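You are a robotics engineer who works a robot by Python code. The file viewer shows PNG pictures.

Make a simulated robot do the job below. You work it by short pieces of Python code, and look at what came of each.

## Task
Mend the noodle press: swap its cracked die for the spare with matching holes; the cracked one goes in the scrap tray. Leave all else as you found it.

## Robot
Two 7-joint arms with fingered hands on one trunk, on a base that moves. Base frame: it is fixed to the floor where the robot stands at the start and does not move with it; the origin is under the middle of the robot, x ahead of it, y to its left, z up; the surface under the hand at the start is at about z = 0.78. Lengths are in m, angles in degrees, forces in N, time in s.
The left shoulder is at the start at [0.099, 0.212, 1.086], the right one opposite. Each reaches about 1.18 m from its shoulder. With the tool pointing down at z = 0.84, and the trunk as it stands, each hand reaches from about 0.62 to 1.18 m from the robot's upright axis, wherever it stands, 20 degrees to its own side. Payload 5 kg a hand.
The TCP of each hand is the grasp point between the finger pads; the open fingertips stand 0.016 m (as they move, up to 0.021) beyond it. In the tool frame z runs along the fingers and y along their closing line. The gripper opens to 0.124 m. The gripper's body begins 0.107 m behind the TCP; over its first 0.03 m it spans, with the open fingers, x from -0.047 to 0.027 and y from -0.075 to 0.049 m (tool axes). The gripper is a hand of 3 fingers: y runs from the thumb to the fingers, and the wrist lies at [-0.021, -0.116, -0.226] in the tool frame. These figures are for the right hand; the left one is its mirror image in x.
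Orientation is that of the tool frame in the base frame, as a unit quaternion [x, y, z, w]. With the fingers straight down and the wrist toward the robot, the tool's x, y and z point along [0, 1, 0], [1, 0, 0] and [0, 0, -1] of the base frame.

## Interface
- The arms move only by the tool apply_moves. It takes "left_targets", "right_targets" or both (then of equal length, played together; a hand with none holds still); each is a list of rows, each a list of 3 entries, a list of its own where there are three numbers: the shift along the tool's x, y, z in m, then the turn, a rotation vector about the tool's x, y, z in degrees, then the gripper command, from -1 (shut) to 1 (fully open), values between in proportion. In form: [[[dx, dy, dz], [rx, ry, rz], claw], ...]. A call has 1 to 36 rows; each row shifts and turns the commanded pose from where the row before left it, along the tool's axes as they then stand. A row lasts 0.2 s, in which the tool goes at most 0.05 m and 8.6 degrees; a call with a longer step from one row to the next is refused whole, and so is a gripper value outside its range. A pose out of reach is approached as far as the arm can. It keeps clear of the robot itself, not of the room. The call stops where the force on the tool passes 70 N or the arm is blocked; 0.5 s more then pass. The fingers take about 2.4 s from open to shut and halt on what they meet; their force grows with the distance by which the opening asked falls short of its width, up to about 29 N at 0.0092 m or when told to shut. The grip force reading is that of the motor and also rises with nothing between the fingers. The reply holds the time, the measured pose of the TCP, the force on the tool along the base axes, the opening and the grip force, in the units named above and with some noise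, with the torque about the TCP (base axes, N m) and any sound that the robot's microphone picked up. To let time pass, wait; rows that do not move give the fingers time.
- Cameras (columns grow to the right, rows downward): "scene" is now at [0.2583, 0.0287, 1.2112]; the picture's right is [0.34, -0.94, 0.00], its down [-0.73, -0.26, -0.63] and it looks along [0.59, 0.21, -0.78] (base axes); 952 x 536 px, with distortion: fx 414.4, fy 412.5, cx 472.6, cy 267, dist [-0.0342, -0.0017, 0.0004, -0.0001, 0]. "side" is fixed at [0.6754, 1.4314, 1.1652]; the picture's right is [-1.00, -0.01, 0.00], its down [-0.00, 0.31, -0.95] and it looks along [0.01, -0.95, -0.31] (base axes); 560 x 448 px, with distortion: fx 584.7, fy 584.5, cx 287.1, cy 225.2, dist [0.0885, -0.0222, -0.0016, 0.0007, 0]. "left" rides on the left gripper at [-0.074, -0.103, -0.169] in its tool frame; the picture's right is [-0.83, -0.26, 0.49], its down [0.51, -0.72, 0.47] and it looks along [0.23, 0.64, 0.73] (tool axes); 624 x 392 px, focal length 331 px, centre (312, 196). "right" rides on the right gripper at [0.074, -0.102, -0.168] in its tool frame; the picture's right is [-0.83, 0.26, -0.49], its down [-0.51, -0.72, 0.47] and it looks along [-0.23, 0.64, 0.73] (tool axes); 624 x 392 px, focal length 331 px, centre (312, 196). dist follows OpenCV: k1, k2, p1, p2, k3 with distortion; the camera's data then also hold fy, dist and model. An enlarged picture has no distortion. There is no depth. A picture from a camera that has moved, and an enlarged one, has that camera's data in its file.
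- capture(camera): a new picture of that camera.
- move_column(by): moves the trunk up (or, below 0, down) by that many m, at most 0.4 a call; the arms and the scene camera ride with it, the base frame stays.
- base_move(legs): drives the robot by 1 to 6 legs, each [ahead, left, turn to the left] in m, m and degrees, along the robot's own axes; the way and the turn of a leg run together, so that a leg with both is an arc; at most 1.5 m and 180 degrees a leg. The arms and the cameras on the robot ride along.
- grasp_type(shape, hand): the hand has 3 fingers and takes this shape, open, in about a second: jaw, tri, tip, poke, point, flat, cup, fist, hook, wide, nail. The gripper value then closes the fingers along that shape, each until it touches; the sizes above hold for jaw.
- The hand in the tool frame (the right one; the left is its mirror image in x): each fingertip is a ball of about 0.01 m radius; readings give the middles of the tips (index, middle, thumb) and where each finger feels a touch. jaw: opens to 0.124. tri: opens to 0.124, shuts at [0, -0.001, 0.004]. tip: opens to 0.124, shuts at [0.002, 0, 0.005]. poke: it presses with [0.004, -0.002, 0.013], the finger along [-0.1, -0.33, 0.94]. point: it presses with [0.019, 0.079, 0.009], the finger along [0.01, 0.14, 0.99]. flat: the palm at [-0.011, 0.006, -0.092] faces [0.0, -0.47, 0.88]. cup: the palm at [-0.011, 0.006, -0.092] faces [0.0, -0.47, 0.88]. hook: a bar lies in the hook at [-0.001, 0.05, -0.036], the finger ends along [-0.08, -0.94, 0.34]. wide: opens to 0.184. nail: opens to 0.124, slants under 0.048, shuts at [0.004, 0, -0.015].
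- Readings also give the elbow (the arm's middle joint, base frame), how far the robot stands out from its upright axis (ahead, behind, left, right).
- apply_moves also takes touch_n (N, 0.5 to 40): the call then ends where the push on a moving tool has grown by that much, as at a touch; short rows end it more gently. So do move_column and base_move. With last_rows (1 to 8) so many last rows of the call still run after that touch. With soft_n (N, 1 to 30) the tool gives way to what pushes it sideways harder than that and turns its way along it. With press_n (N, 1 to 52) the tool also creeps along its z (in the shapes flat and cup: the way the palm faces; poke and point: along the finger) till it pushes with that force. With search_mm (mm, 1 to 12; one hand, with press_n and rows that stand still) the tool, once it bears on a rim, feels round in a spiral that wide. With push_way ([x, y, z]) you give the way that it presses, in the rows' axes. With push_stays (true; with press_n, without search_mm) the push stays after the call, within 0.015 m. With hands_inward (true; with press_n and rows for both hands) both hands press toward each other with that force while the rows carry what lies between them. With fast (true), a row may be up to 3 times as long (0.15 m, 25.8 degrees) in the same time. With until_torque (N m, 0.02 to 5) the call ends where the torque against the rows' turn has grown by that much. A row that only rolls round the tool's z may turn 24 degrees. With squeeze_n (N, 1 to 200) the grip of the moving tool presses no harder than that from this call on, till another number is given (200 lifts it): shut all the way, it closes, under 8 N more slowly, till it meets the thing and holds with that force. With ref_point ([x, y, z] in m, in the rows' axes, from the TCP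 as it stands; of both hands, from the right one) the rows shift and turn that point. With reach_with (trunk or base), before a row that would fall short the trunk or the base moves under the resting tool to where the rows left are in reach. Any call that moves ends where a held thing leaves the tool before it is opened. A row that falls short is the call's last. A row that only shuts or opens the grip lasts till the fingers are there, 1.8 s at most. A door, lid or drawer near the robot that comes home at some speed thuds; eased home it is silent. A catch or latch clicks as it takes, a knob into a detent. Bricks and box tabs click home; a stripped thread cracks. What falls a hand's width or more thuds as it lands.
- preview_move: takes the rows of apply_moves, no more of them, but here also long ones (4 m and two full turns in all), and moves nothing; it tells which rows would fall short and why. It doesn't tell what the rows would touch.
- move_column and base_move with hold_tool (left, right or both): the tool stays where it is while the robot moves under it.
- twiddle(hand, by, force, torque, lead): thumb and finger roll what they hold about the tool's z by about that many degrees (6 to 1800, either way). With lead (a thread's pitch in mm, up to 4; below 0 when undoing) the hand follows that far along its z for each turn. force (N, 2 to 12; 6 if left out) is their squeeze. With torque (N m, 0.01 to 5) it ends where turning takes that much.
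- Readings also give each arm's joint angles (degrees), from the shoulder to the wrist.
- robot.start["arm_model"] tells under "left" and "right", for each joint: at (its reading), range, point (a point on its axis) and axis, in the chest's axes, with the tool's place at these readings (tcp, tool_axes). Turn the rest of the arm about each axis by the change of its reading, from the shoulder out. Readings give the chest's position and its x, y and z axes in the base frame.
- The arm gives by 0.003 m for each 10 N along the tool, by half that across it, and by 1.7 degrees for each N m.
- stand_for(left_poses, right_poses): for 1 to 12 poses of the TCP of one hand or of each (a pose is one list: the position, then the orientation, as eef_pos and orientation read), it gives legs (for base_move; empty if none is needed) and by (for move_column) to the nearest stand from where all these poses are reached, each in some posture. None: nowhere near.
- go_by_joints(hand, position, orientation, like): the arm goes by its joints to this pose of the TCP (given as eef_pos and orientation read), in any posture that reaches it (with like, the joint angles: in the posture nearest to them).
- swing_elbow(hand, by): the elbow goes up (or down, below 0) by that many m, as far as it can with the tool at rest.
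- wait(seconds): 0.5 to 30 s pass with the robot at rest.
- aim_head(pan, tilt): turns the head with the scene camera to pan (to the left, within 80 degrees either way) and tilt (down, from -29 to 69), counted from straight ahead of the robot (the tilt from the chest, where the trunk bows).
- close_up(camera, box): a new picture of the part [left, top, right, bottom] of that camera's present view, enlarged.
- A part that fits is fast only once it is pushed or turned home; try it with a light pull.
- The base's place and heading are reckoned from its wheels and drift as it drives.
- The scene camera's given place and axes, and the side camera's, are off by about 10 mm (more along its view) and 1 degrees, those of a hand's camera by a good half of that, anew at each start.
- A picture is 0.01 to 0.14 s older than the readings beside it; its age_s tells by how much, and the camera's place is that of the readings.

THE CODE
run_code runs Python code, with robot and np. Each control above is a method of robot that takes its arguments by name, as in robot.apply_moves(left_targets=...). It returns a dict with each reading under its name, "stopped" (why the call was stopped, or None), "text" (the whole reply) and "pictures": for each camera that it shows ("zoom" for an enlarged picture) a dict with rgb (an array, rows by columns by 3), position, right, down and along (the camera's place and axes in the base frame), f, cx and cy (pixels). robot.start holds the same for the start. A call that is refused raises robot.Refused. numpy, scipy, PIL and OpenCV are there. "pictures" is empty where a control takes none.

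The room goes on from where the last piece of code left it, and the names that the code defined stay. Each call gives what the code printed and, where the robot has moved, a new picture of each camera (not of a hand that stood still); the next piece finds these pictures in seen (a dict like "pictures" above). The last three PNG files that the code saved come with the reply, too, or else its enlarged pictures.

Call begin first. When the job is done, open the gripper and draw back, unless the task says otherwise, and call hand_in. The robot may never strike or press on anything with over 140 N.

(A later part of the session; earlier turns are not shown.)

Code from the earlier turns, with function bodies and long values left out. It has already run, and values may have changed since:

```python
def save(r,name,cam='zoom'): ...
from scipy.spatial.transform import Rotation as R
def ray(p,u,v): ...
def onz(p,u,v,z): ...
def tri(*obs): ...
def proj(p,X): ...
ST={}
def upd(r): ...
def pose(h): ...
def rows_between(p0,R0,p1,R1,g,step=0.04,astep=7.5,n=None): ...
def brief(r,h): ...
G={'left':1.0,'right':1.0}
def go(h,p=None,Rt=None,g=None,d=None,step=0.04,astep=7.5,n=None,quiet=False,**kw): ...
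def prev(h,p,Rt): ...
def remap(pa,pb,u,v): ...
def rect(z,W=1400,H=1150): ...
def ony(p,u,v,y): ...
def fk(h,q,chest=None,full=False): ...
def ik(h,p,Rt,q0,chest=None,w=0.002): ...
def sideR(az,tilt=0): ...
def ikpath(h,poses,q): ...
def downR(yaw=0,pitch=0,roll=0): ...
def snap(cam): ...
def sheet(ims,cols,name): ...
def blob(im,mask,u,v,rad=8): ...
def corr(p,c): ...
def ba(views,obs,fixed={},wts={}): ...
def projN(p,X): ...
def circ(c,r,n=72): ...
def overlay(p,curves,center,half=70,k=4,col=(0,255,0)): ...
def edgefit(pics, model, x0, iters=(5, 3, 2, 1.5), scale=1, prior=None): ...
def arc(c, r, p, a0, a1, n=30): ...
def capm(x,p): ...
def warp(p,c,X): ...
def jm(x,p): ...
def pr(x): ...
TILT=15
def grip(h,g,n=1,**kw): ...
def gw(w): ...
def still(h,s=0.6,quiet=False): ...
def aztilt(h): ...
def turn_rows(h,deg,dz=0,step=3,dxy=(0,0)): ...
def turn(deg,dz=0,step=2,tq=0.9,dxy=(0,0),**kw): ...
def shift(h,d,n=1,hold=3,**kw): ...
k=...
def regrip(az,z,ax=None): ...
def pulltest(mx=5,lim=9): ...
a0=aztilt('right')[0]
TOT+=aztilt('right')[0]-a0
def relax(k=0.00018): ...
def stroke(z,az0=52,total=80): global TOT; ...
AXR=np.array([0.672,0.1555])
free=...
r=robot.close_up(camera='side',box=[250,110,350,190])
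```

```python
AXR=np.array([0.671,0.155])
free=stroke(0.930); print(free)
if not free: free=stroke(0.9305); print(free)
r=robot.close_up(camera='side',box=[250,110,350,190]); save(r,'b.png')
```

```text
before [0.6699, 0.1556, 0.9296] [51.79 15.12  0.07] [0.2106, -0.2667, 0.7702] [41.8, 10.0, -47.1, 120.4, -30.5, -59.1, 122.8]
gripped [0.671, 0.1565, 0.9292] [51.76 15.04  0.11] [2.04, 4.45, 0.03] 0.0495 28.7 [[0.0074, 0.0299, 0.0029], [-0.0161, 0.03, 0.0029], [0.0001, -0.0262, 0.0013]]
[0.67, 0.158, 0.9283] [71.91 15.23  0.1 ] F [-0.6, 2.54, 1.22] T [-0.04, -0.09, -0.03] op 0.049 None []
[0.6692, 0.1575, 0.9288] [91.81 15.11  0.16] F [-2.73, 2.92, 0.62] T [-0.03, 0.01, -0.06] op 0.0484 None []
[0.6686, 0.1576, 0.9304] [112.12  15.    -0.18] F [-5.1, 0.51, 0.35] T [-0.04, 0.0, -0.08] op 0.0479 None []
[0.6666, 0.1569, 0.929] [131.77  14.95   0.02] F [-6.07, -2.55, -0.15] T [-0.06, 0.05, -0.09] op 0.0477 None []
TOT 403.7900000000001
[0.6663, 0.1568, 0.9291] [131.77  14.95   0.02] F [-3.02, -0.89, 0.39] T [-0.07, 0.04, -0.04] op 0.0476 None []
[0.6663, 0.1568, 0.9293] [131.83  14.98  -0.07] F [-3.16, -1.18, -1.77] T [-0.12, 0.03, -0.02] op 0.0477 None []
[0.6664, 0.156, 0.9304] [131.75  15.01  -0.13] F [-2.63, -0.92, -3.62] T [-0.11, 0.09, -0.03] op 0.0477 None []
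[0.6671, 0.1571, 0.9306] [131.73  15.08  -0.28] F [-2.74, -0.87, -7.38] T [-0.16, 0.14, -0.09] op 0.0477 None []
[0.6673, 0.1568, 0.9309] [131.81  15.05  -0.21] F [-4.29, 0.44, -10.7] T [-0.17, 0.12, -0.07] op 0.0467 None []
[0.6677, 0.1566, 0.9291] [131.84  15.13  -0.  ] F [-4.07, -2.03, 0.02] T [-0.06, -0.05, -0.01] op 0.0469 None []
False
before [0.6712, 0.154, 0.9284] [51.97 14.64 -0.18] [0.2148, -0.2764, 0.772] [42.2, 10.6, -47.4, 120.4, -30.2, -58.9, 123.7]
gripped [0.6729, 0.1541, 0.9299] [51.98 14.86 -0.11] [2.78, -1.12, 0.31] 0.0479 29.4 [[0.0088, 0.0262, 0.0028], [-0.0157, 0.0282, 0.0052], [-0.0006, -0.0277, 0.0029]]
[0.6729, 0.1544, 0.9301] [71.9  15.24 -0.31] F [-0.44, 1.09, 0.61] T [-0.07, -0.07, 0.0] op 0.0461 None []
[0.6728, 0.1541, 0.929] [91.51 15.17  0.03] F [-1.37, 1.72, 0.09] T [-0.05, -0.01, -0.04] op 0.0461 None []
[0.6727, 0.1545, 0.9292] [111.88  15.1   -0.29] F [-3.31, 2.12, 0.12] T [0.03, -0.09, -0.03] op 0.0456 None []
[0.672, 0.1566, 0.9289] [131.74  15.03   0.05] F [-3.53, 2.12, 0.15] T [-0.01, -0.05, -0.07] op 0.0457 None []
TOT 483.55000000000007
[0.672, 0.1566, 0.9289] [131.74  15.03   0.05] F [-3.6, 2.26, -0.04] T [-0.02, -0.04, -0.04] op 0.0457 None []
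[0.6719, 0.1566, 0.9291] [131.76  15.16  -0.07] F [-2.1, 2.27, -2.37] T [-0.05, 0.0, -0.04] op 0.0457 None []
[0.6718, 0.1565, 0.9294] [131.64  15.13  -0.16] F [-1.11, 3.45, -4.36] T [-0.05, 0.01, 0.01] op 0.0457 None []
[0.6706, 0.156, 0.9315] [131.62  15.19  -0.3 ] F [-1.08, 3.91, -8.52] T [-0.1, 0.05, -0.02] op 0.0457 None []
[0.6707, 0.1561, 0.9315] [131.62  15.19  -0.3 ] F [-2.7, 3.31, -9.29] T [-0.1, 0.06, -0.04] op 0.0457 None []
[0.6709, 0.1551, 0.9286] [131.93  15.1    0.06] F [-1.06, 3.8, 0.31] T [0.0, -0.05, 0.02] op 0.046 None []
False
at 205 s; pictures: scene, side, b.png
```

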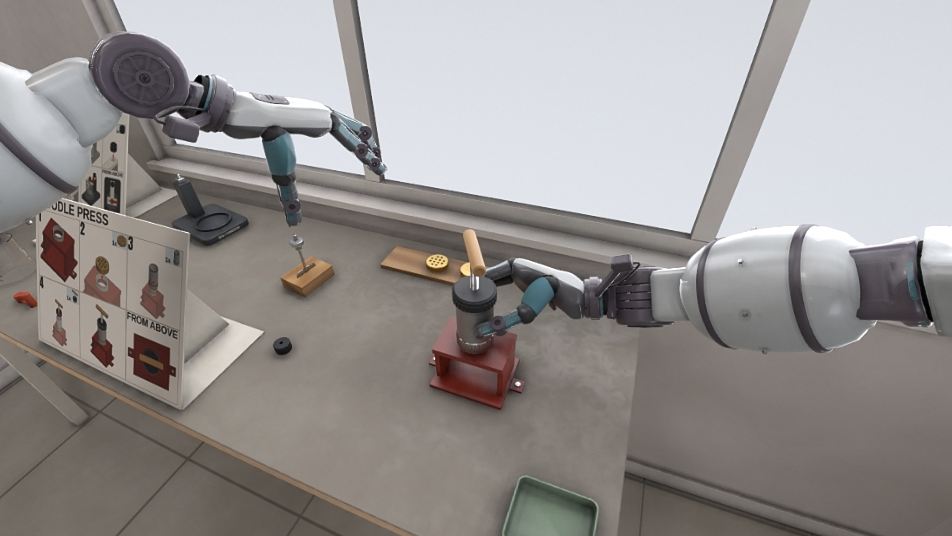

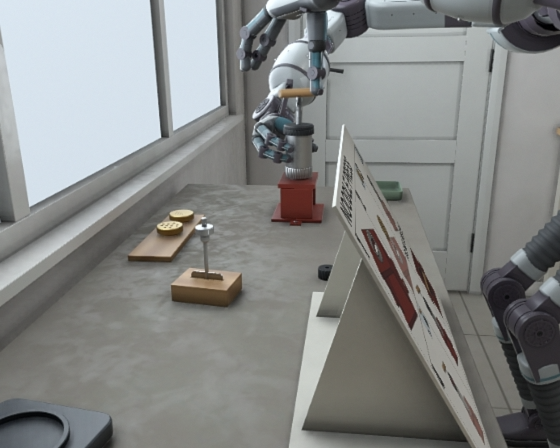

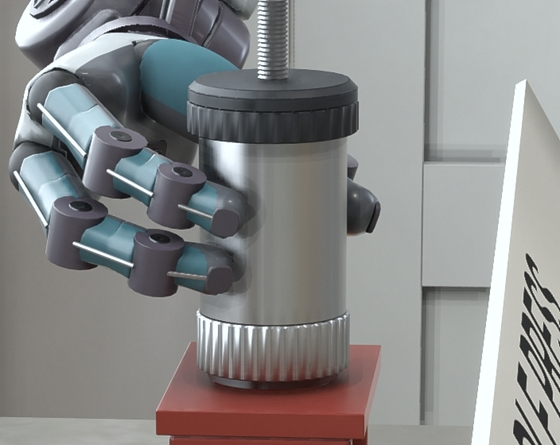

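```python
REF={}
def sidez(key=None,name='b.png'):
    r=robot.close_up(camera='side',box=[250,110,350,190]); 
    if name: save(r,name)
    if key is not None: REF[key]=r['pictures']['zoom']
    return r['pictures']['zoom']
sidez(round(TOT),None)
AXR=np.array([0.6715,0.1555])
free=stroke(0.931); print(free); sidez(round(TOT))
```

```text
before [0.6716, 0.1565, 0.9309] [51.96 15.19  0.01] [0.2171, -0.2794, 0.7727] [42.7, 10.8, -47.8, 120.5, -29.8, -59.4, 123.7]
gripped [0.6713, 0.1557, 0.9313] [51.97 15.05  0.08] [1.75, 0.4, 0.17] 0.0491 29.2 [[0.0088, 0.0287, 0.0042], [-0.0152, 0.0311, 0.0042], [-0.0007, -0.0276, 0.0001]]
[0.6716, 0.1561, 0.932] [71.85 15.06  0.02] F [-0.75, 2.62, -0.23] T [-0.03, 0.0, -0.08] op 0.048 None []
[0.6713, 0.157, 0.9327] [92.17 15.06 -0.17] F [-2.45, 1.12, -0.37] T [0.0, -0.07, -0.08] op 0.0474 None []
[0.6708, 0.1581, 0.9307] [111.96  15.42  -0.18] F [-3.91, 1.86, -0.13] T [0.01, -0.07, -0.06] op 0.047 None []
[0.6678, 0.1582, 0.9326] [132.03  15.37   0.26] F [-6.59, -0.86, 0.18] T [0.01, -0.05, -0.04] op 0.0466 None []
TOT 563.6100000000001
[0.6677, 0.1582, 0.9329] [132.08  15.37   0.43] F [-4.91, -0.16, 0.15] T [0.01, -0.06, -0.05] op 0.0459 None []
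[0.6676, 0.1581, 0.9331] [132.03  15.37   0.26] F [-4.18, 1.84, -1.62] T [0.01, -0.08, -0.04] op 0.0459 None []
[0.6678, 0.1575, 0.9319] [132.09  15.41   0.17] F [-3.99, 2.44, -4.4] T [-0.05, -0.02, -0.11] op 0.0459 None []
[0.6674, 0.1573, 0.9324] [131.97  15.56  -0.18] F [-2.36, 3.19, -6.47] T [-0.05, 0.02, -0.03] op 0.0458 None []
[0.6674, 0.1566, 0.9325] [132.03  15.6   -0.27] F [-3.01, 3.07, -10.34] T [-0.09, -0.03, -0.07] op 0.0458 None []
[0.6683, 0.1568, 0.9321] [132.13  15.47   0.2 ] F [-3.63, 2.47, 0.94] T [0.01, -0.04, 0.06] op 0.0458 None []
False
at 228 s; pictures: scene, right, side, b.png
```

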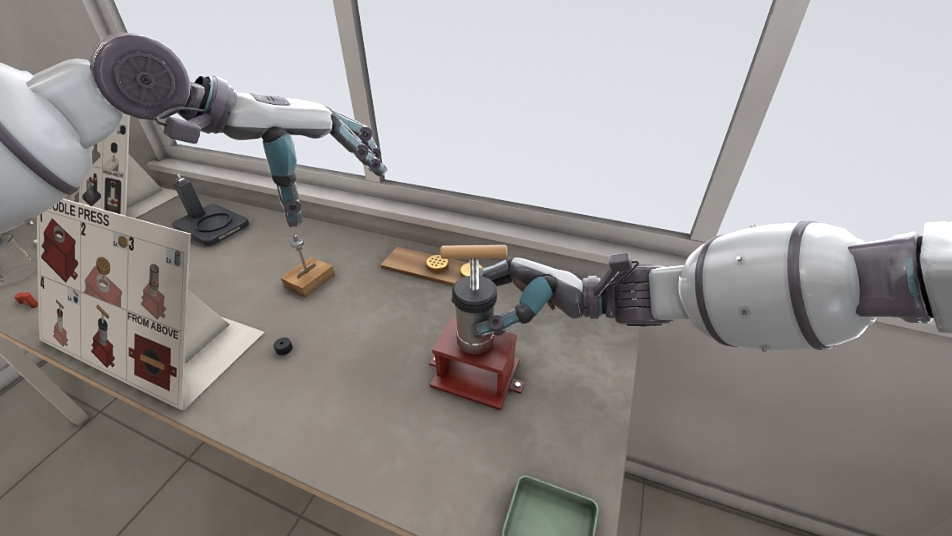

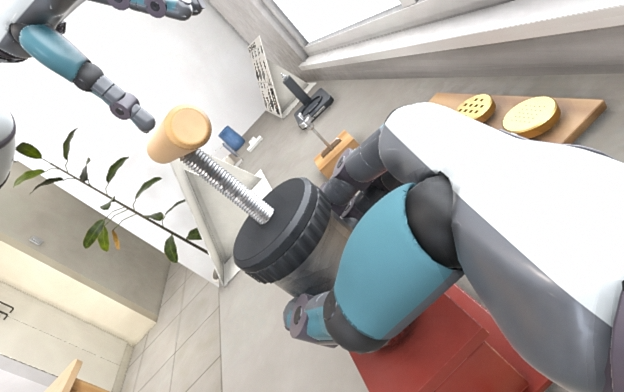

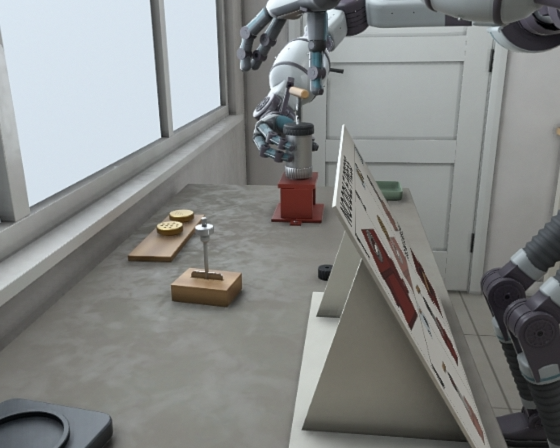

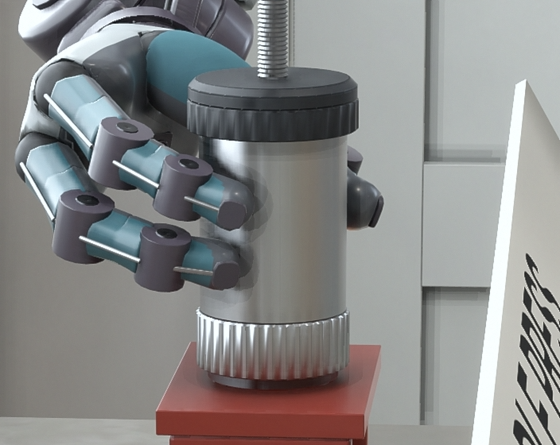

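```python
free=stroke(0.9315); print(free); sidez(round(TOT))
```

```text
before [0.6704, 0.1564, 0.9309] [51.94 15.12 -0.13] [0.216, -0.2778, 0.7723] [42.8, 11.0, -48.0, 120.6, -30.0, -59.6, 124.1]
gripped [0.6713, 0.1556, 0.9307] [52.05 15.08  0.14] [3.13, 0.41, 0.51] 0.0477 28.7 [[0.0077, 0.0291, 0.0035], [-0.0159, 0.0297, 0.0046], [-0.0005, -0.0268, 0.0025]]
[0.671, 0.1554, 0.9308] [71.69 14.87  0.19] F [2.06, 0.93, 0.63] T [-0.07, -0.04, -0.03] op 0.0469 None []
[0.6704, 0.1548, 0.932] [91.9  14.99 -0.08] F [-0.96, 1.06, 0.09] T [-0.08, 0.06, -0.04] op 0.0468 None []
[0.6704, 0.1547, 0.9322] [111.82  14.94   0.11] F [-2.91, 0.13, 0.52] T [-0.03, 0.05, -0.07] op 0.0464 None []
[0.6705, 0.1537, 0.9311] [131.88  15.     0.29] F [-2.8, -0.05, 0.25] T [-0.01, -0.04, -0.05] op 0.0464 None []
TOT 643.4400000000002
[0.6704, 0.1537, 0.9311] [131.82  14.96   0.37] F [-1.95, 0.07, -0.22] T [-0.06, -0.07, -0.04] op 0.0467 None []
[0.6703, 0.1536, 0.9313] [131.91  14.92   0.25] F [-1.03, 1.94, -2.22] T [-0.05, -0.05, -0.08] op 0.0467 None []
[0.6703, 0.1536, 0.9316] [132.02  15.06  -0.06] F [-0.84, 2.49, -5.43] T [-0.08, 0.02, -0.01] op 0.0467 None []
[0.6682, 0.155, 0.9324] [132.02  15.06  -0.06] F [-0.79, 2.91, -7.9] T [-0.15, -0.01, -0.05] op 0.0467 None []
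[0.6681, 0.155, 0.9328] [132.02  15.06  -0.06] F [-0.46, 2.55, -10.7] T [-0.11, 0.05, -0.03] op 0.0465 None []
[0.6681, 0.155, 0.9319] [132.2   15.04   0.54] F [-0.93, 1.49, -0.27] T [0.0, -0.16, 0.05] op 0.0465 None []
False
at 253 s; pictures: scene, side, b.png
```

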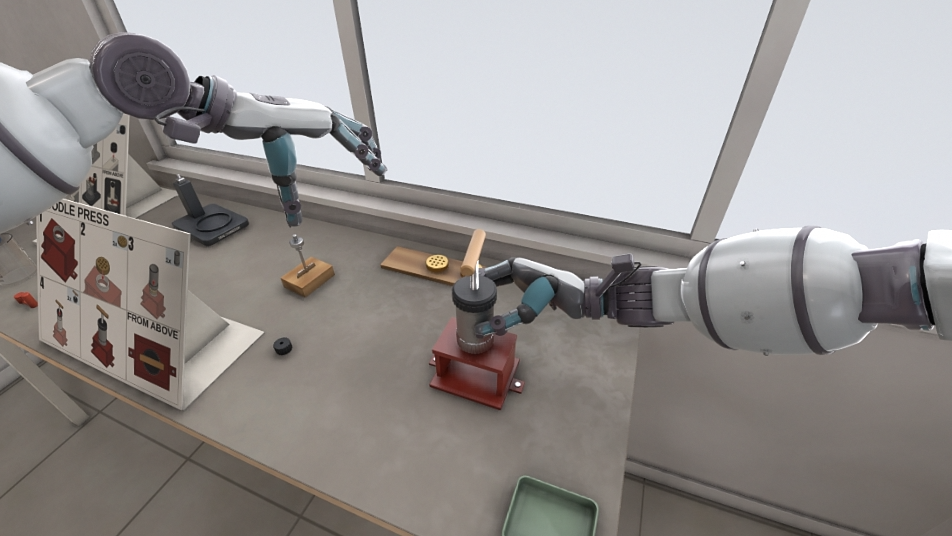

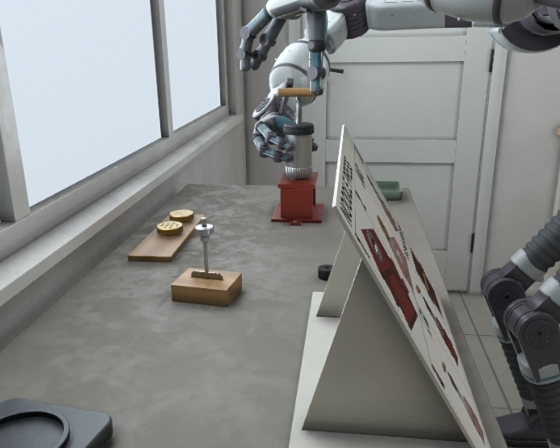

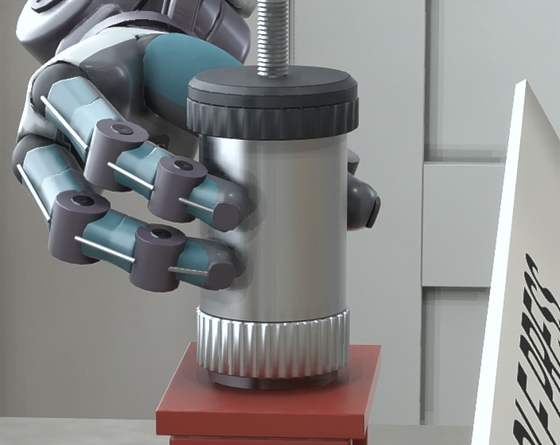

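```python
free=stroke(0.932); print(free); sidez(round(TOT))
```

```text
before [0.6718, 0.1546, 0.9318] [52.08 14.9  -0.23] [0.2179, -0.2744, 0.7728] [42.5, 10.7, -47.5, 120.5, -29.8, -59.3, 123.9]
gripped [0.6721, 0.1545, 0.9311] [51.98 14.8  -0.44] [1.76, 0.21, 0.14] 0.0474 29.1 [[0.0083, 0.0265, 0.0037], [-0.016, 0.0288, 0.0043], [0.0005, -0.028, 0.0011]]
[0.6714, 0.1561, 0.9312] [71.85 14.72 -0.33] F [0.04, 1.43, 0.05] T [0.0, 0.05, -0.01] op 0.0466 None []
[0.6722, 0.1554, 0.9316] [92.   14.77 -0.2 ] F [-1.09, 3.57, 0.05] T [0.05, -0.03, -0.03] op 0.046 None []
[0.6717, 0.1566, 0.9316] [111.86  14.65   0.1 ] F [-3.78, 2.3, -0.04] T [0.03, -0.05, -0.01] op 0.0456 None []
[0.6717, 0.1563, 0.9321] [131.91  15.17  -0.09] F [-2.1, 0.53, 0.3] T [0.02, 0.03, 0.0] op 0.0455 None []
TOT 723.3700000000001
[0.6712, 0.1567, 0.932] [131.81  15.05  -0.21] F [-1.74, 0.13, -0.07] T [-0.01, 0.09, -0.06] op 0.0459 None []
[0.6707, 0.1553, 0.9341] [131.79  15.12  -0.36] F [-1.06, -0.64, -3.11] T [-0.02, 0.06, -0.01] op 0.0459 None []
[0.6716, 0.156, 0.9338] [131.76  15.05  -0.39] F [-2.71, -1.25, -5.18] T [-0.05, 0.11, 0.02] op 0.0459 None []
[0.6713, 0.1572, 0.9363] [131.94  15.12  -0.38] F [-0.99, -1.0, -4.5] T [0.0, 0.07, 0.02] op 0.0459 None []
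[0.6714, 0.1557, 0.9377] [131.94  15.12  -0.38] F [-1.18, -0.48, -4.66] T [-0.02, 0.06, -0.03] op 0.0459 None []
[0.6701, 0.1559, 0.9393] [131.94  15.12  -0.38] F [-0.55, 0.13, -4.76] T [0.02, 0.06, 0.01] op 0.0449 None []
True
at 279 s; pictures: scene, right, side, b.png
```

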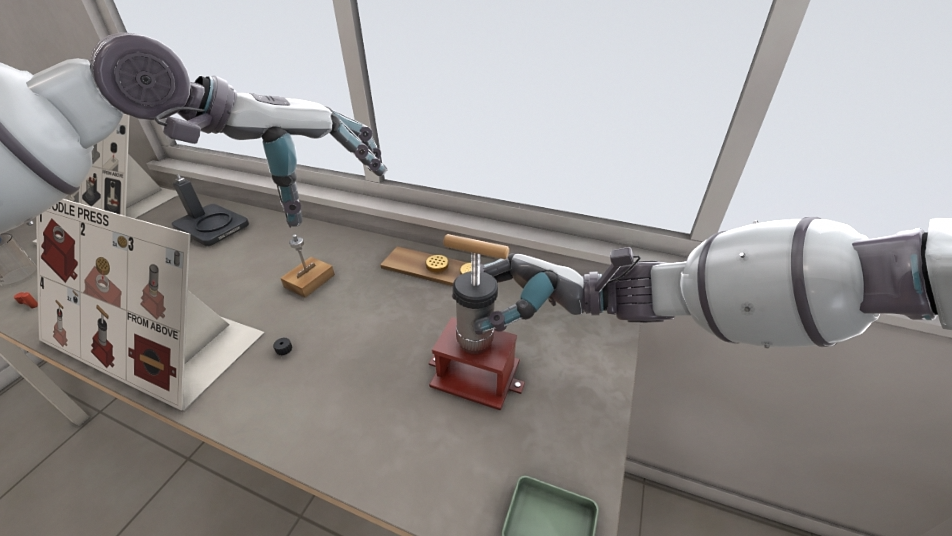

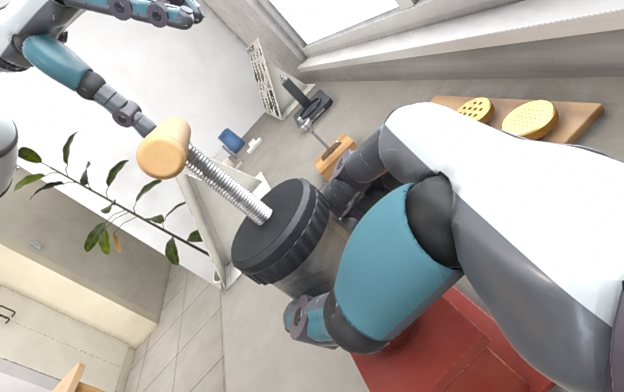

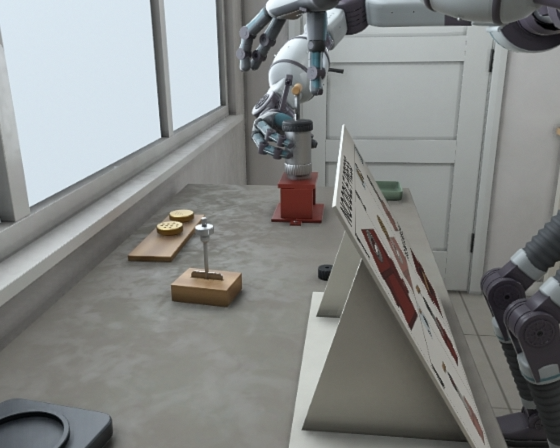

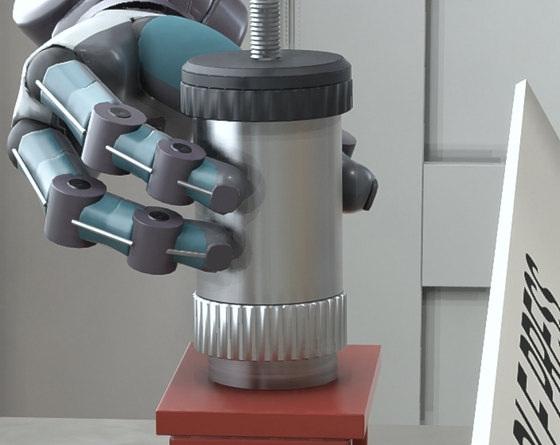

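```python
P_FREE=pose('right'); RC_FREE=snap('right')
for i in range(4):
    r=shift('right',[0,0,0.005],n=2)
    F=np.array(r['right_mean force'])
    if np.linalg.norm(F[:2])>6 or F[2]<-9: break
sidez(None,'a.png')
if np.linalg.norm(F[:2])<6 and F[2]>-9:
    r=shift('right',[0,0,0.02],n=5)
sidez(None,'b.png')
print(r['right_touch'],r['right_fingertips'])
r=robot.close_up(camera='left',box=[480,130,620,280]); save(r,'c.png')
```

```text
[0.6717, 0.1565, 0.9443] [131.94  15.12  -0.38] F [-0.21, 0.11, -4.18] T [0.03, 0.01, 0.0] op 0.0449 None []
[0.6717, 0.156, 0.9515] [131.94  15.12  -0.38] F [-0.03, 0.21, -4.61] T [-0.03, 0.02, 0.03] op 0.0449 None []
[0.6713, 0.1561, 0.9546] [131.94  15.12  -0.38] F [-0.25, 0.23, -4.4] T [0.02, 0.02, 0.0] op 0.0449 None []
[0.6714, 0.1556, 0.9607] [131.91  15.15  -0.27] F [0.34, -0.19, -4.52] T [-0.01, -0.01, 0.01] op 0.0449 None []
[0.6718, 0.1564, 0.9802] [131.94  15.12  -0.38] F [-0.2, -0.26, -4.52] T [0.01, 0.03, 0.01] op 0.0449 None []
[[0.0084, 0.0263, 0.0035], [-0.0159, 0.0275, 0.0026], [0.0017, -0.0295, 0.0008]] [[0.0091, 0.0319, 0.0049], [-0.0159, 0.034, 0.0041], [0.0009, -0.036, 0.0035]]
at 285 s; pictures: scene, right, side, a.png, b.png, c.png
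```

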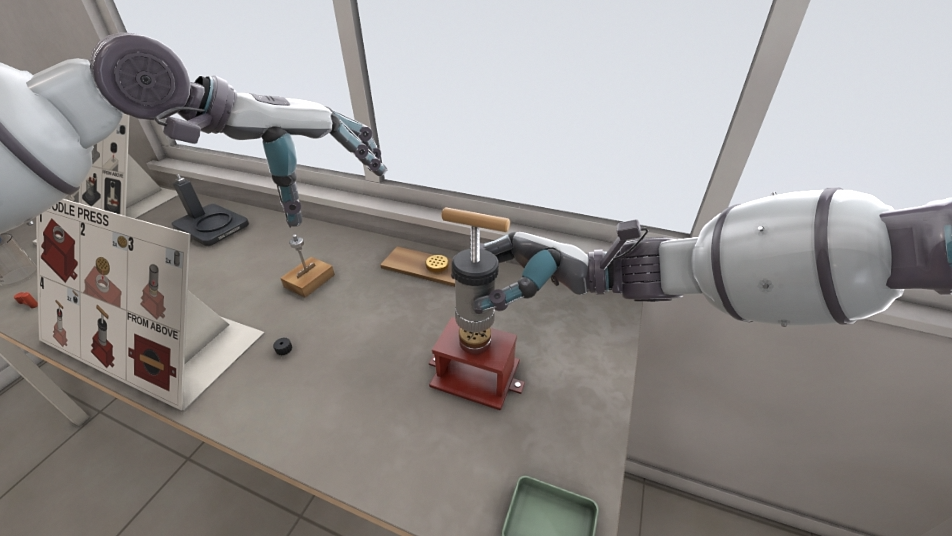

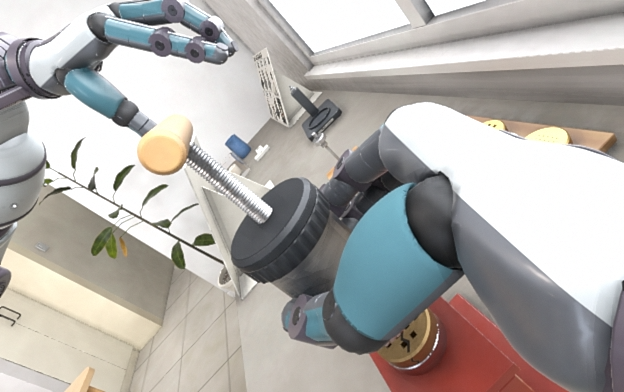

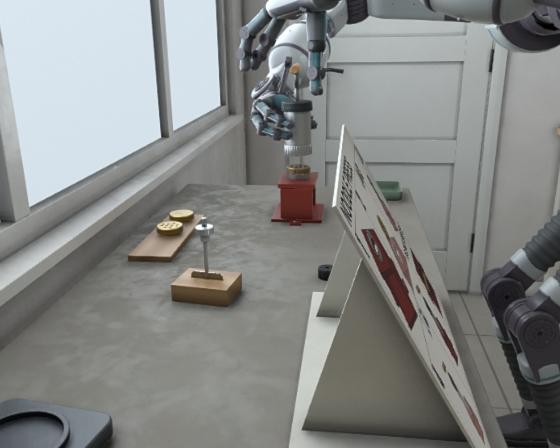

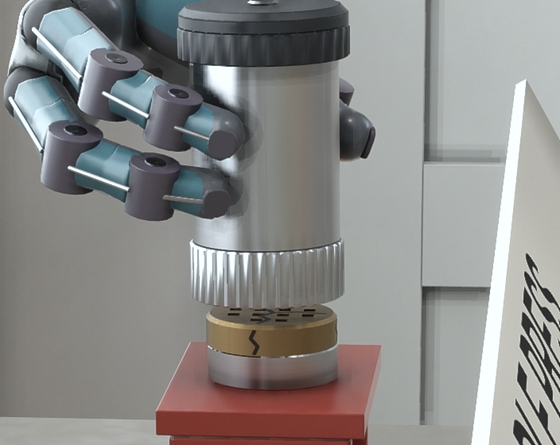

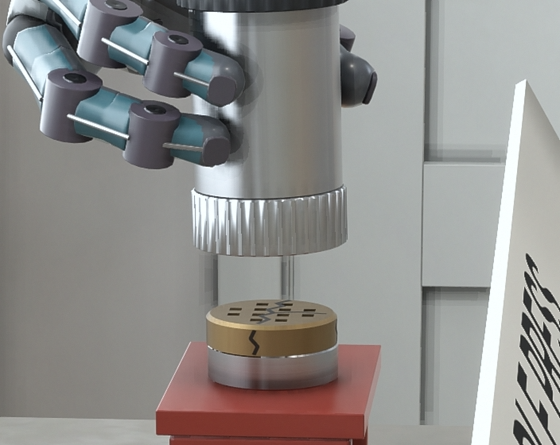

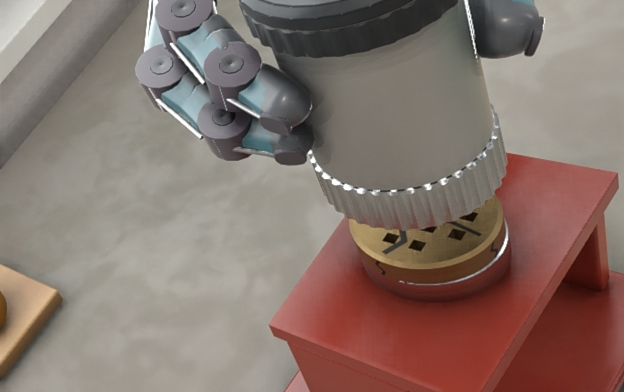

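```python
sidez('die0',None)
r=go('right',[0.74,0.0,0.985],step=0.015)
Rr=R.from_euler('z',-22,degrees=True)*pose('right')[1]
r=go('right',[0.76,0.0,0.93],Rr,step=0.012,astep=3)
r=go('right',[0.76,0.0,0.87],step=0.012)
still('right')
r=robot.close_up(camera='scene',box=[420,240,660,420]); save(r,'a.png')
r=robot.close_up(camera='left',box=[495,180,605,250]); save(r,'c.png'); DIE0L=r['pictures']['zoom']
```

```text
t 287.6 stop None right [0.7393, 0.0013, 0.9833] [0.325, 0.723, 0.245, -0.558] F [0.3, -0.1, -4.2] T [0.01, -0.02, -0.03] op 0.0449 gf 29.6 elb [0.4878, -0.4524, 1.2536] j [124.8, 33.5, -128.8, 78.7, 23.3, 54.1, 139.4]
t 289.8 stop None right [0.7595, -0.0011, 0.9314] [0.456, 0.648, 0.347, -0.502] F [0.3, 0.2, -3.8] T [0.06, 0.0, -0.01] op 0.0449 gf 29.3 elb [0.4478, -0.5085, 1.1918] j [115.7, 42.1, -119.2, 89.5, 33.6, 29.0, 127.0]
t 291.6 stop None right [0.7599, -0.0005, 0.8684] [0.456, 0.647, 0.348, -0.502] F [0.3, 0.0, -4.1] T [0.04, -0.03, -0.03] op 0.0449 gf 29.4 elb [0.4557, -0.4936, 1.1583] j [109.5, 39.8, -118.3, 84.3, 34.5, 31.6, 122.8]
  still [0.7603, -0.0004, 0.8686] az/tilt [110.09  14.8   -0.46] meanF [-0.25, -0.08, -4.53] T [0.01, -0.02, 0.0] op 0.0449 gf 29.0
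at 292 s; pictures: scene, right, side, a.png, c.png
```

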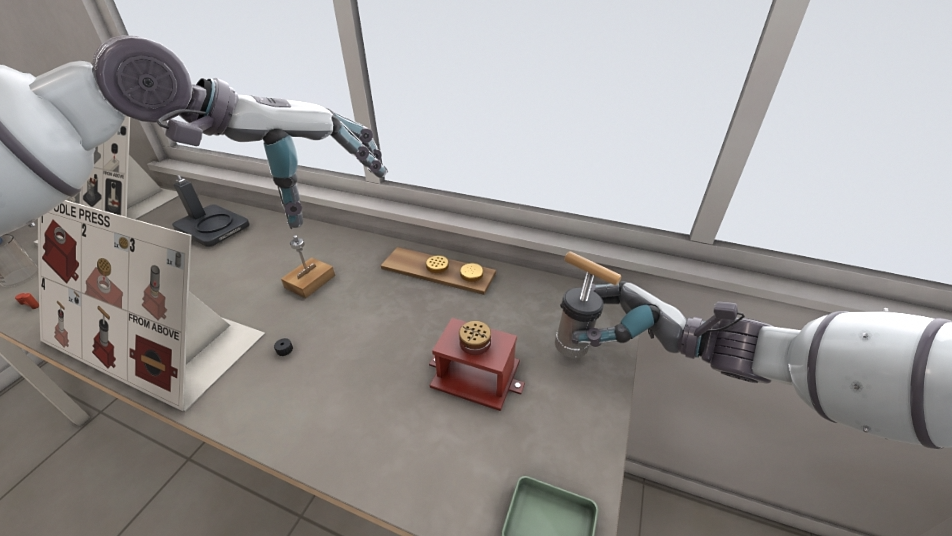

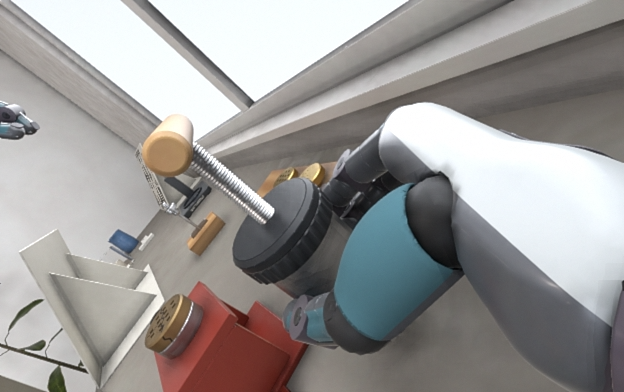

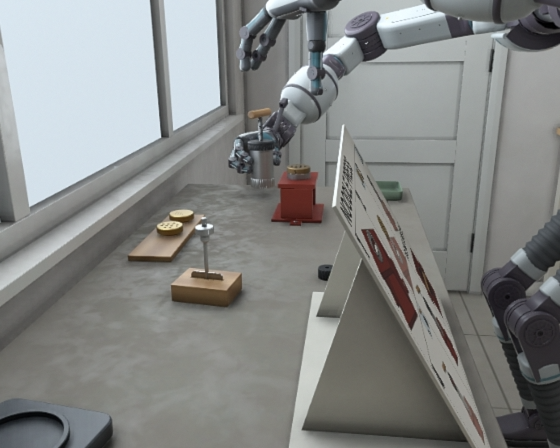

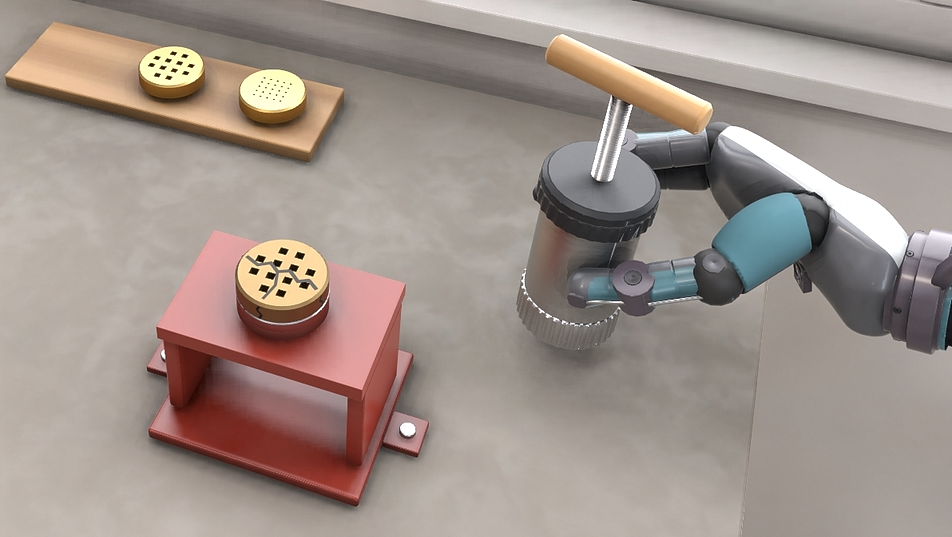

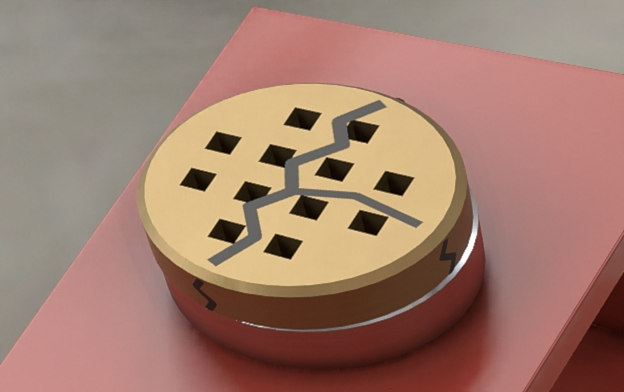

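```python
r=go('right',d=[0,0,-0.035],step=0.002,touch_n=3); still('right')
for i in range(5):
    if ST['right_mean force'][2]>0.5: break
    shift('right',[0,0,-0.0008])
r=robot.close_up(camera='side',box=[220,120,320,200]); save(r,'b.png')
```

```text
t 296.0 stop stopped in row 16 (right hand): the force on the tool changed by as much as was asked; the commanded pose now lies on the row's line, as far along as the tool got right [0.7601, 0.0012, 0.8428] [0.456, 0.648, 0.348, -0.501] F [-0.2, -0.2, -3.3] T [-0.02, -0.02, -0.02] op 0.0455 gf 29.1 elb [0.4531, -0.4868, 1.1398] j [106.8, 38.7, -117.6, 81.8, 34.2, 32.7, 121.6]
  still [0.7604, 0.0007, 0.8431] az/tilt [109.99  14.82  -0.34] meanF [-0.15, 0.58, -2.88] T [0.02, 0.02, 0.02] op 0.0455 gf 29.0
[0.7603, 0.0011, 0.8427] [109.99  14.82  -0.34] F [-0.5, 1.23, -1.85] T [0.02, -0.02, 0.01] op 0.0455 None []
[0.7609, -0.001, 0.8416] [109.93  14.77  -0.26] F [-0.62, 1.97, 0.7] T [0.02, -0.02, 0.02] op 0.0455 None []
at 299 s; pictures: scene, right, side, b.png
```

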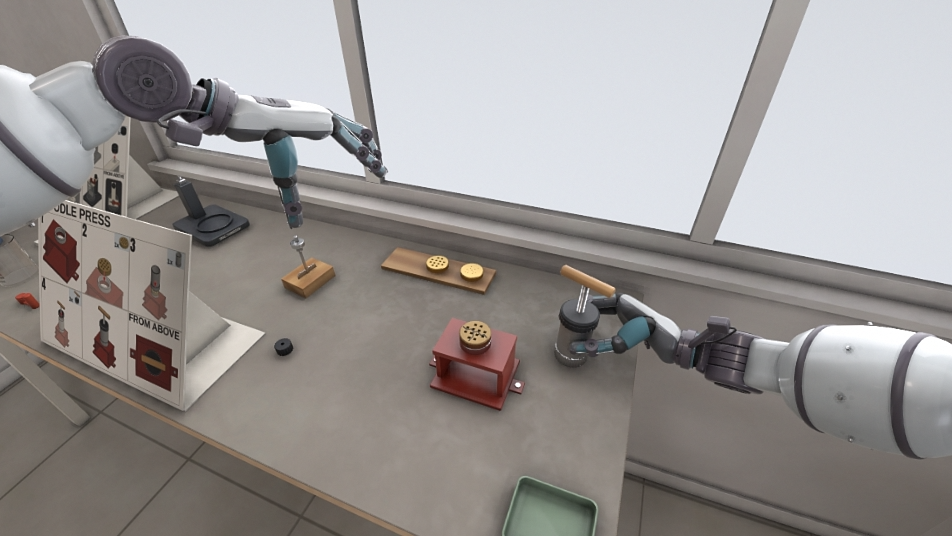

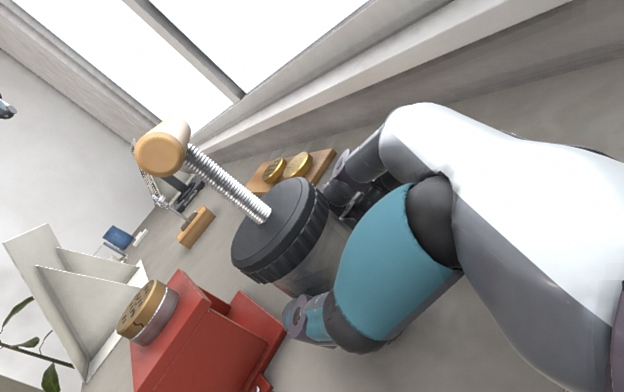

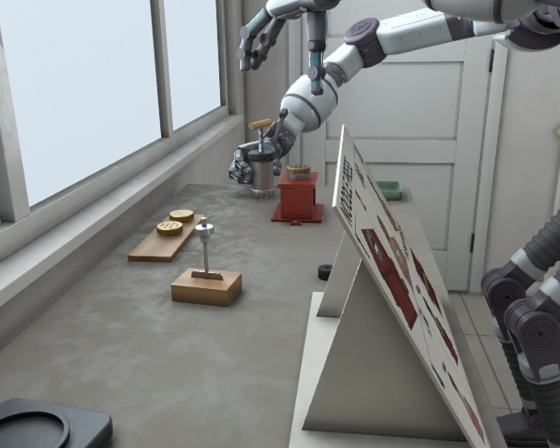

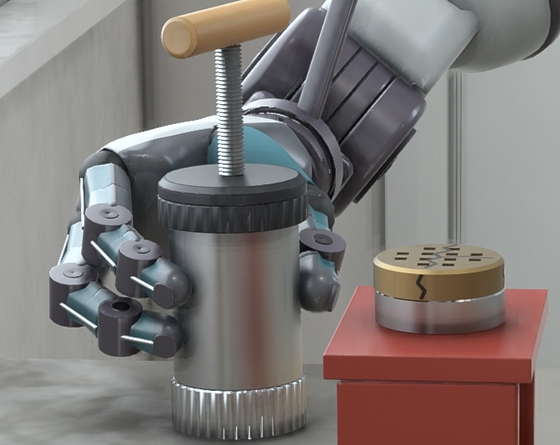

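```python
grip('right',-1,3,squeeze_n=8); grip('right',-1,3,squeeze_n=3)
r=grip('right',gw(0.07),3); r=grip('right',gw(0.10),3); still('right',1.0)
P_TAB=pose('right'); RC_TAB=snap('right')
r=robot.close_up(camera='side',box=[220,120,320,200]); save(r,'b.png')
```

```text
still [0.761, -0.0011, 0.842] az/tilt [110.11  14.7   -0.33] meanF [0.03, -0.1, -0.07] T [0.01, 0.0, -0.01] op 0.097 gf 0.1
at 306 s; pictures: scene, right, side, b.png
```

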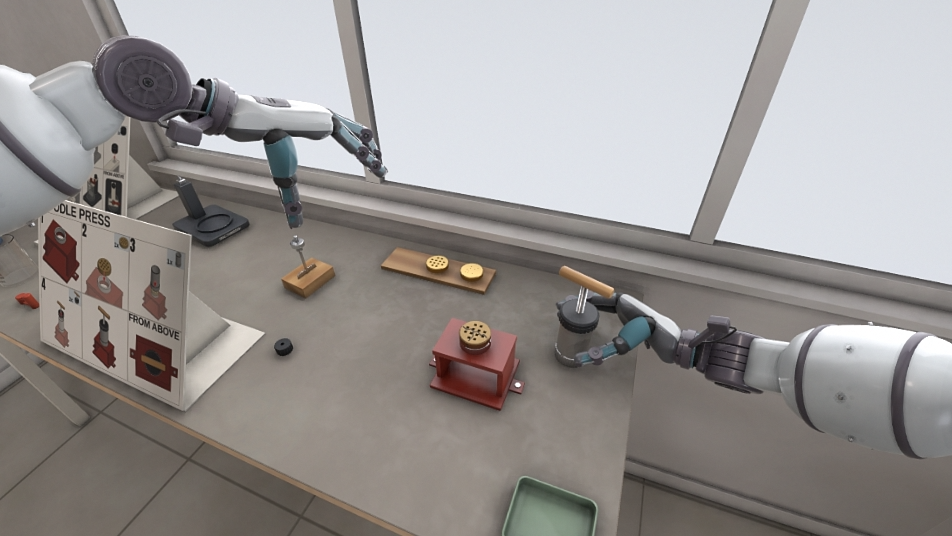

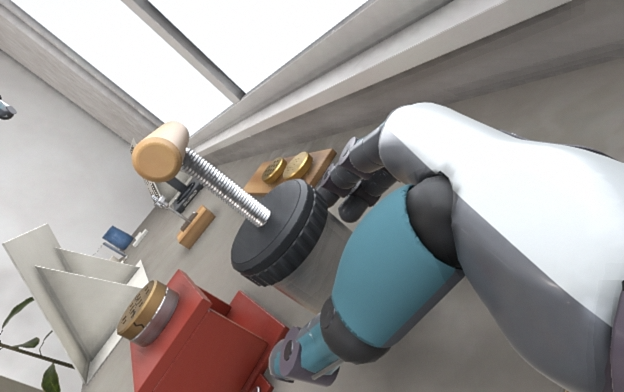

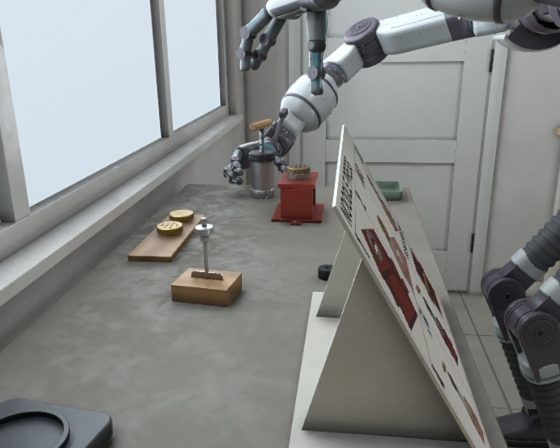

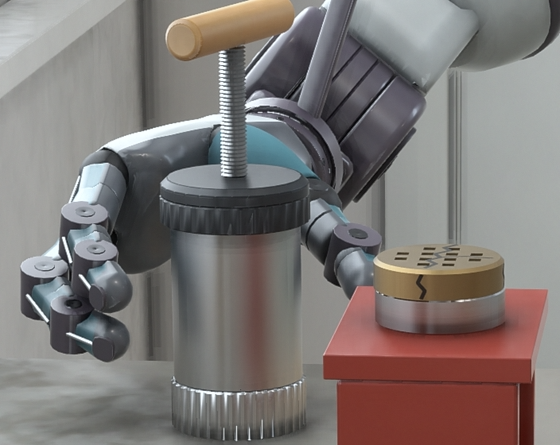

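```python
r=robot.close_up(camera='side',box=[0,100,280,324]); save(r,'a.png'); zS=r['pictures']['zoom']
r=robot.close_up(camera='scene',box=[340,150,580,320]); save(r,'b.png'); zSc=r['pictures']['zoom']
q=np.array(ST['left_joint angles'])
for yaw in (-20,-45,-70,-90):
    print('yaw',yaw)
    ikpath('left',[([0.672,0.154,0.887],downR(yaw)),([0.462,-0.012,0.83],downR(yaw)),([0.928,0.32,0.80],downR(yaw))],q)
```

```text
yaw -20
[ 89.  56. -72. 122.  47. -67.  48.] 0.0 0.0 elb [0.34 0.59 1.1 ] wr [0.57 0.21 1.11]
[ 89.  39. -92. 141.  23. -89.  80.] 0.0 0.0 elb [0.42 0.49 1.04] wr [0.36 0.05 1.06]
[ 85.  41. -56.  69.  63. -53.   1.] 0.0 0.0 elb [0.4  0.5  1.04] wr [0.83 0.38 1.03]
yaw -45
[ 85.  57. -65. 117.  66. -58.  12.] 0.0 0.0 elb [0.33 0.59 1.09] wr [0.61 0.25 1.11]
[ 80.  45. -80. 140.  33. -72.  47.] 0.0 0.0 elb [0.36 0.52 1.01] wr [0.4  0.08 1.06]
[ 85.  37. -50.  58.  81. -61. -39.] 0.0 0.0 elb [0.42 0.48 1.03] wr [0.86 0.42 1.03]
yaw -70
[ 86.  54. -63. 109.  87. -61. -24.] 0.0 0.0 elb [0.34 0.58 1.08] wr [0.65 0.27 1.11]
[ 78.  47. -74. 135.  53. -62.  14.] 0.0 0.0 elb [0.35 0.54 1.01] wr [0.44 0.1  1.06]
[ 92.  30. -51.  40.  92. -75. -73.] 0.0 0.0 elb [0.47 0.43 1.06] wr [0.91 0.44 1.03]
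yaw -90
[ 89.  51. -65. 102.  99. -69. -48.] 0.0 0.0 elb [0.36 0.56 1.08] wr [0.69 0.27 1.11]
[ 80.  46. -74. 130.  71. -61. -13.] 0.0 0.0 elb [0.36 0.53 1.02] wr [0.48 0.1  1.06]
[ 102.   18.  -59.   10.   99.  -87. -104.] 0.0024 0.4 elb [0.53 0.33 1.12] wr [0.95 0.43 1.03]
at 306 s; pictures: a.png, b.png
```

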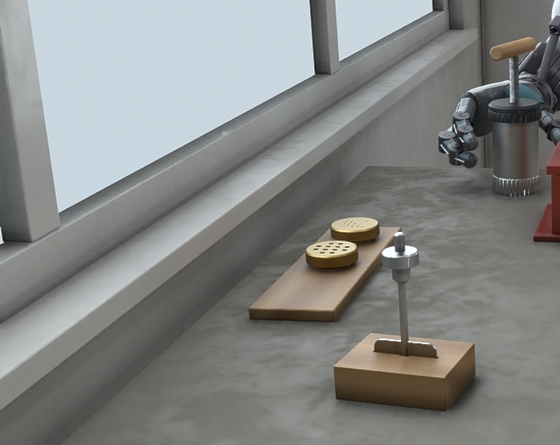

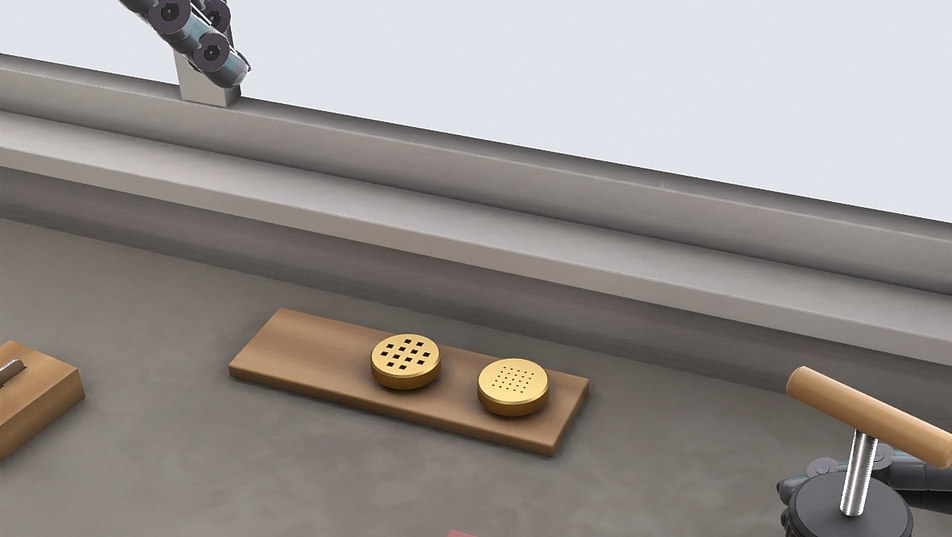

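```python
def plane(p,a,b):
    o,d1=ray(p,*a); _,d2=ray(p,*b); n=np.cross(d1,d2); return n/np.linalg.norm(n),o
def line_at(pl1,pl2,y):
    A=np.array([pl1[0],pl2[0],[0,1,0]]); b=[pl1[0]@pl1[1],pl2[0]@pl2[1],y]; return np.linalg.solve(A,b)
for y in (0.2,0.35,0.5):
    print('sill',line_at(plane(zS,(0,378),(478,33)),plane(zSc,(0,148),(952,340)),y),'table edge',line_at(plane(zS,(62,444),(366,168)),plane(zSc,(0,218),(780,392)),y))
for sh in ('tri','tip','jaw'):
    r=upd(robot.grasp_type(shape=sh,hand='left'))
    for w in (0.07,0.05):
        r=grip('left',gw(w),3); print(sh,w,r['left_opening'],r['left_fingertips'])
```

```text
sill [-0.3268  0.2     1.7797] table edge [0.7531 0.2    0.9887]
sill [-0.1422  0.35    1.6607] table edge [0.7872 0.35   0.9713]
sill [0.0424 0.5    1.5418] table edge [0.8213 0.5    0.954 ]
tri 0.07 0.0699 [[-0.0125, 0.0442, 0.0049], [0.013, 0.0439, 0.0049], [0.0, -0.0461, 0.0043]]
tri 0.05 0.0498 [[-0.0129, 0.0342, 0.0052], [0.0121, 0.0348, 0.0045], [0.0, -0.0364, 0.0024]]
tip 0.07 0.0706 [[0.0, 0.0449, 0.0053], [0.0133, -0.0041, -0.0574], [0.0003, -0.0461, 0.0038]]
tip 0.05 0.0503 [[0.0003, 0.0347, 0.0052], [0.0133, -0.0041, -0.0574], [-0.0001, -0.0359, 0.003]]
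jaw 0.07 0.0708 [[-0.0082, 0.0455, 0.0062], [0.0167, 0.0447, 0.0055], [-0.0004, -0.0457, 0.0041]]
jaw 0.05 0.0495 [[-0.0087, 0.0338, 0.005], [0.0159, 0.0352, 0.0048], [-0.0003, -0.0355, 0.0043]]
at 319 s; pictures: scene, left, side
```

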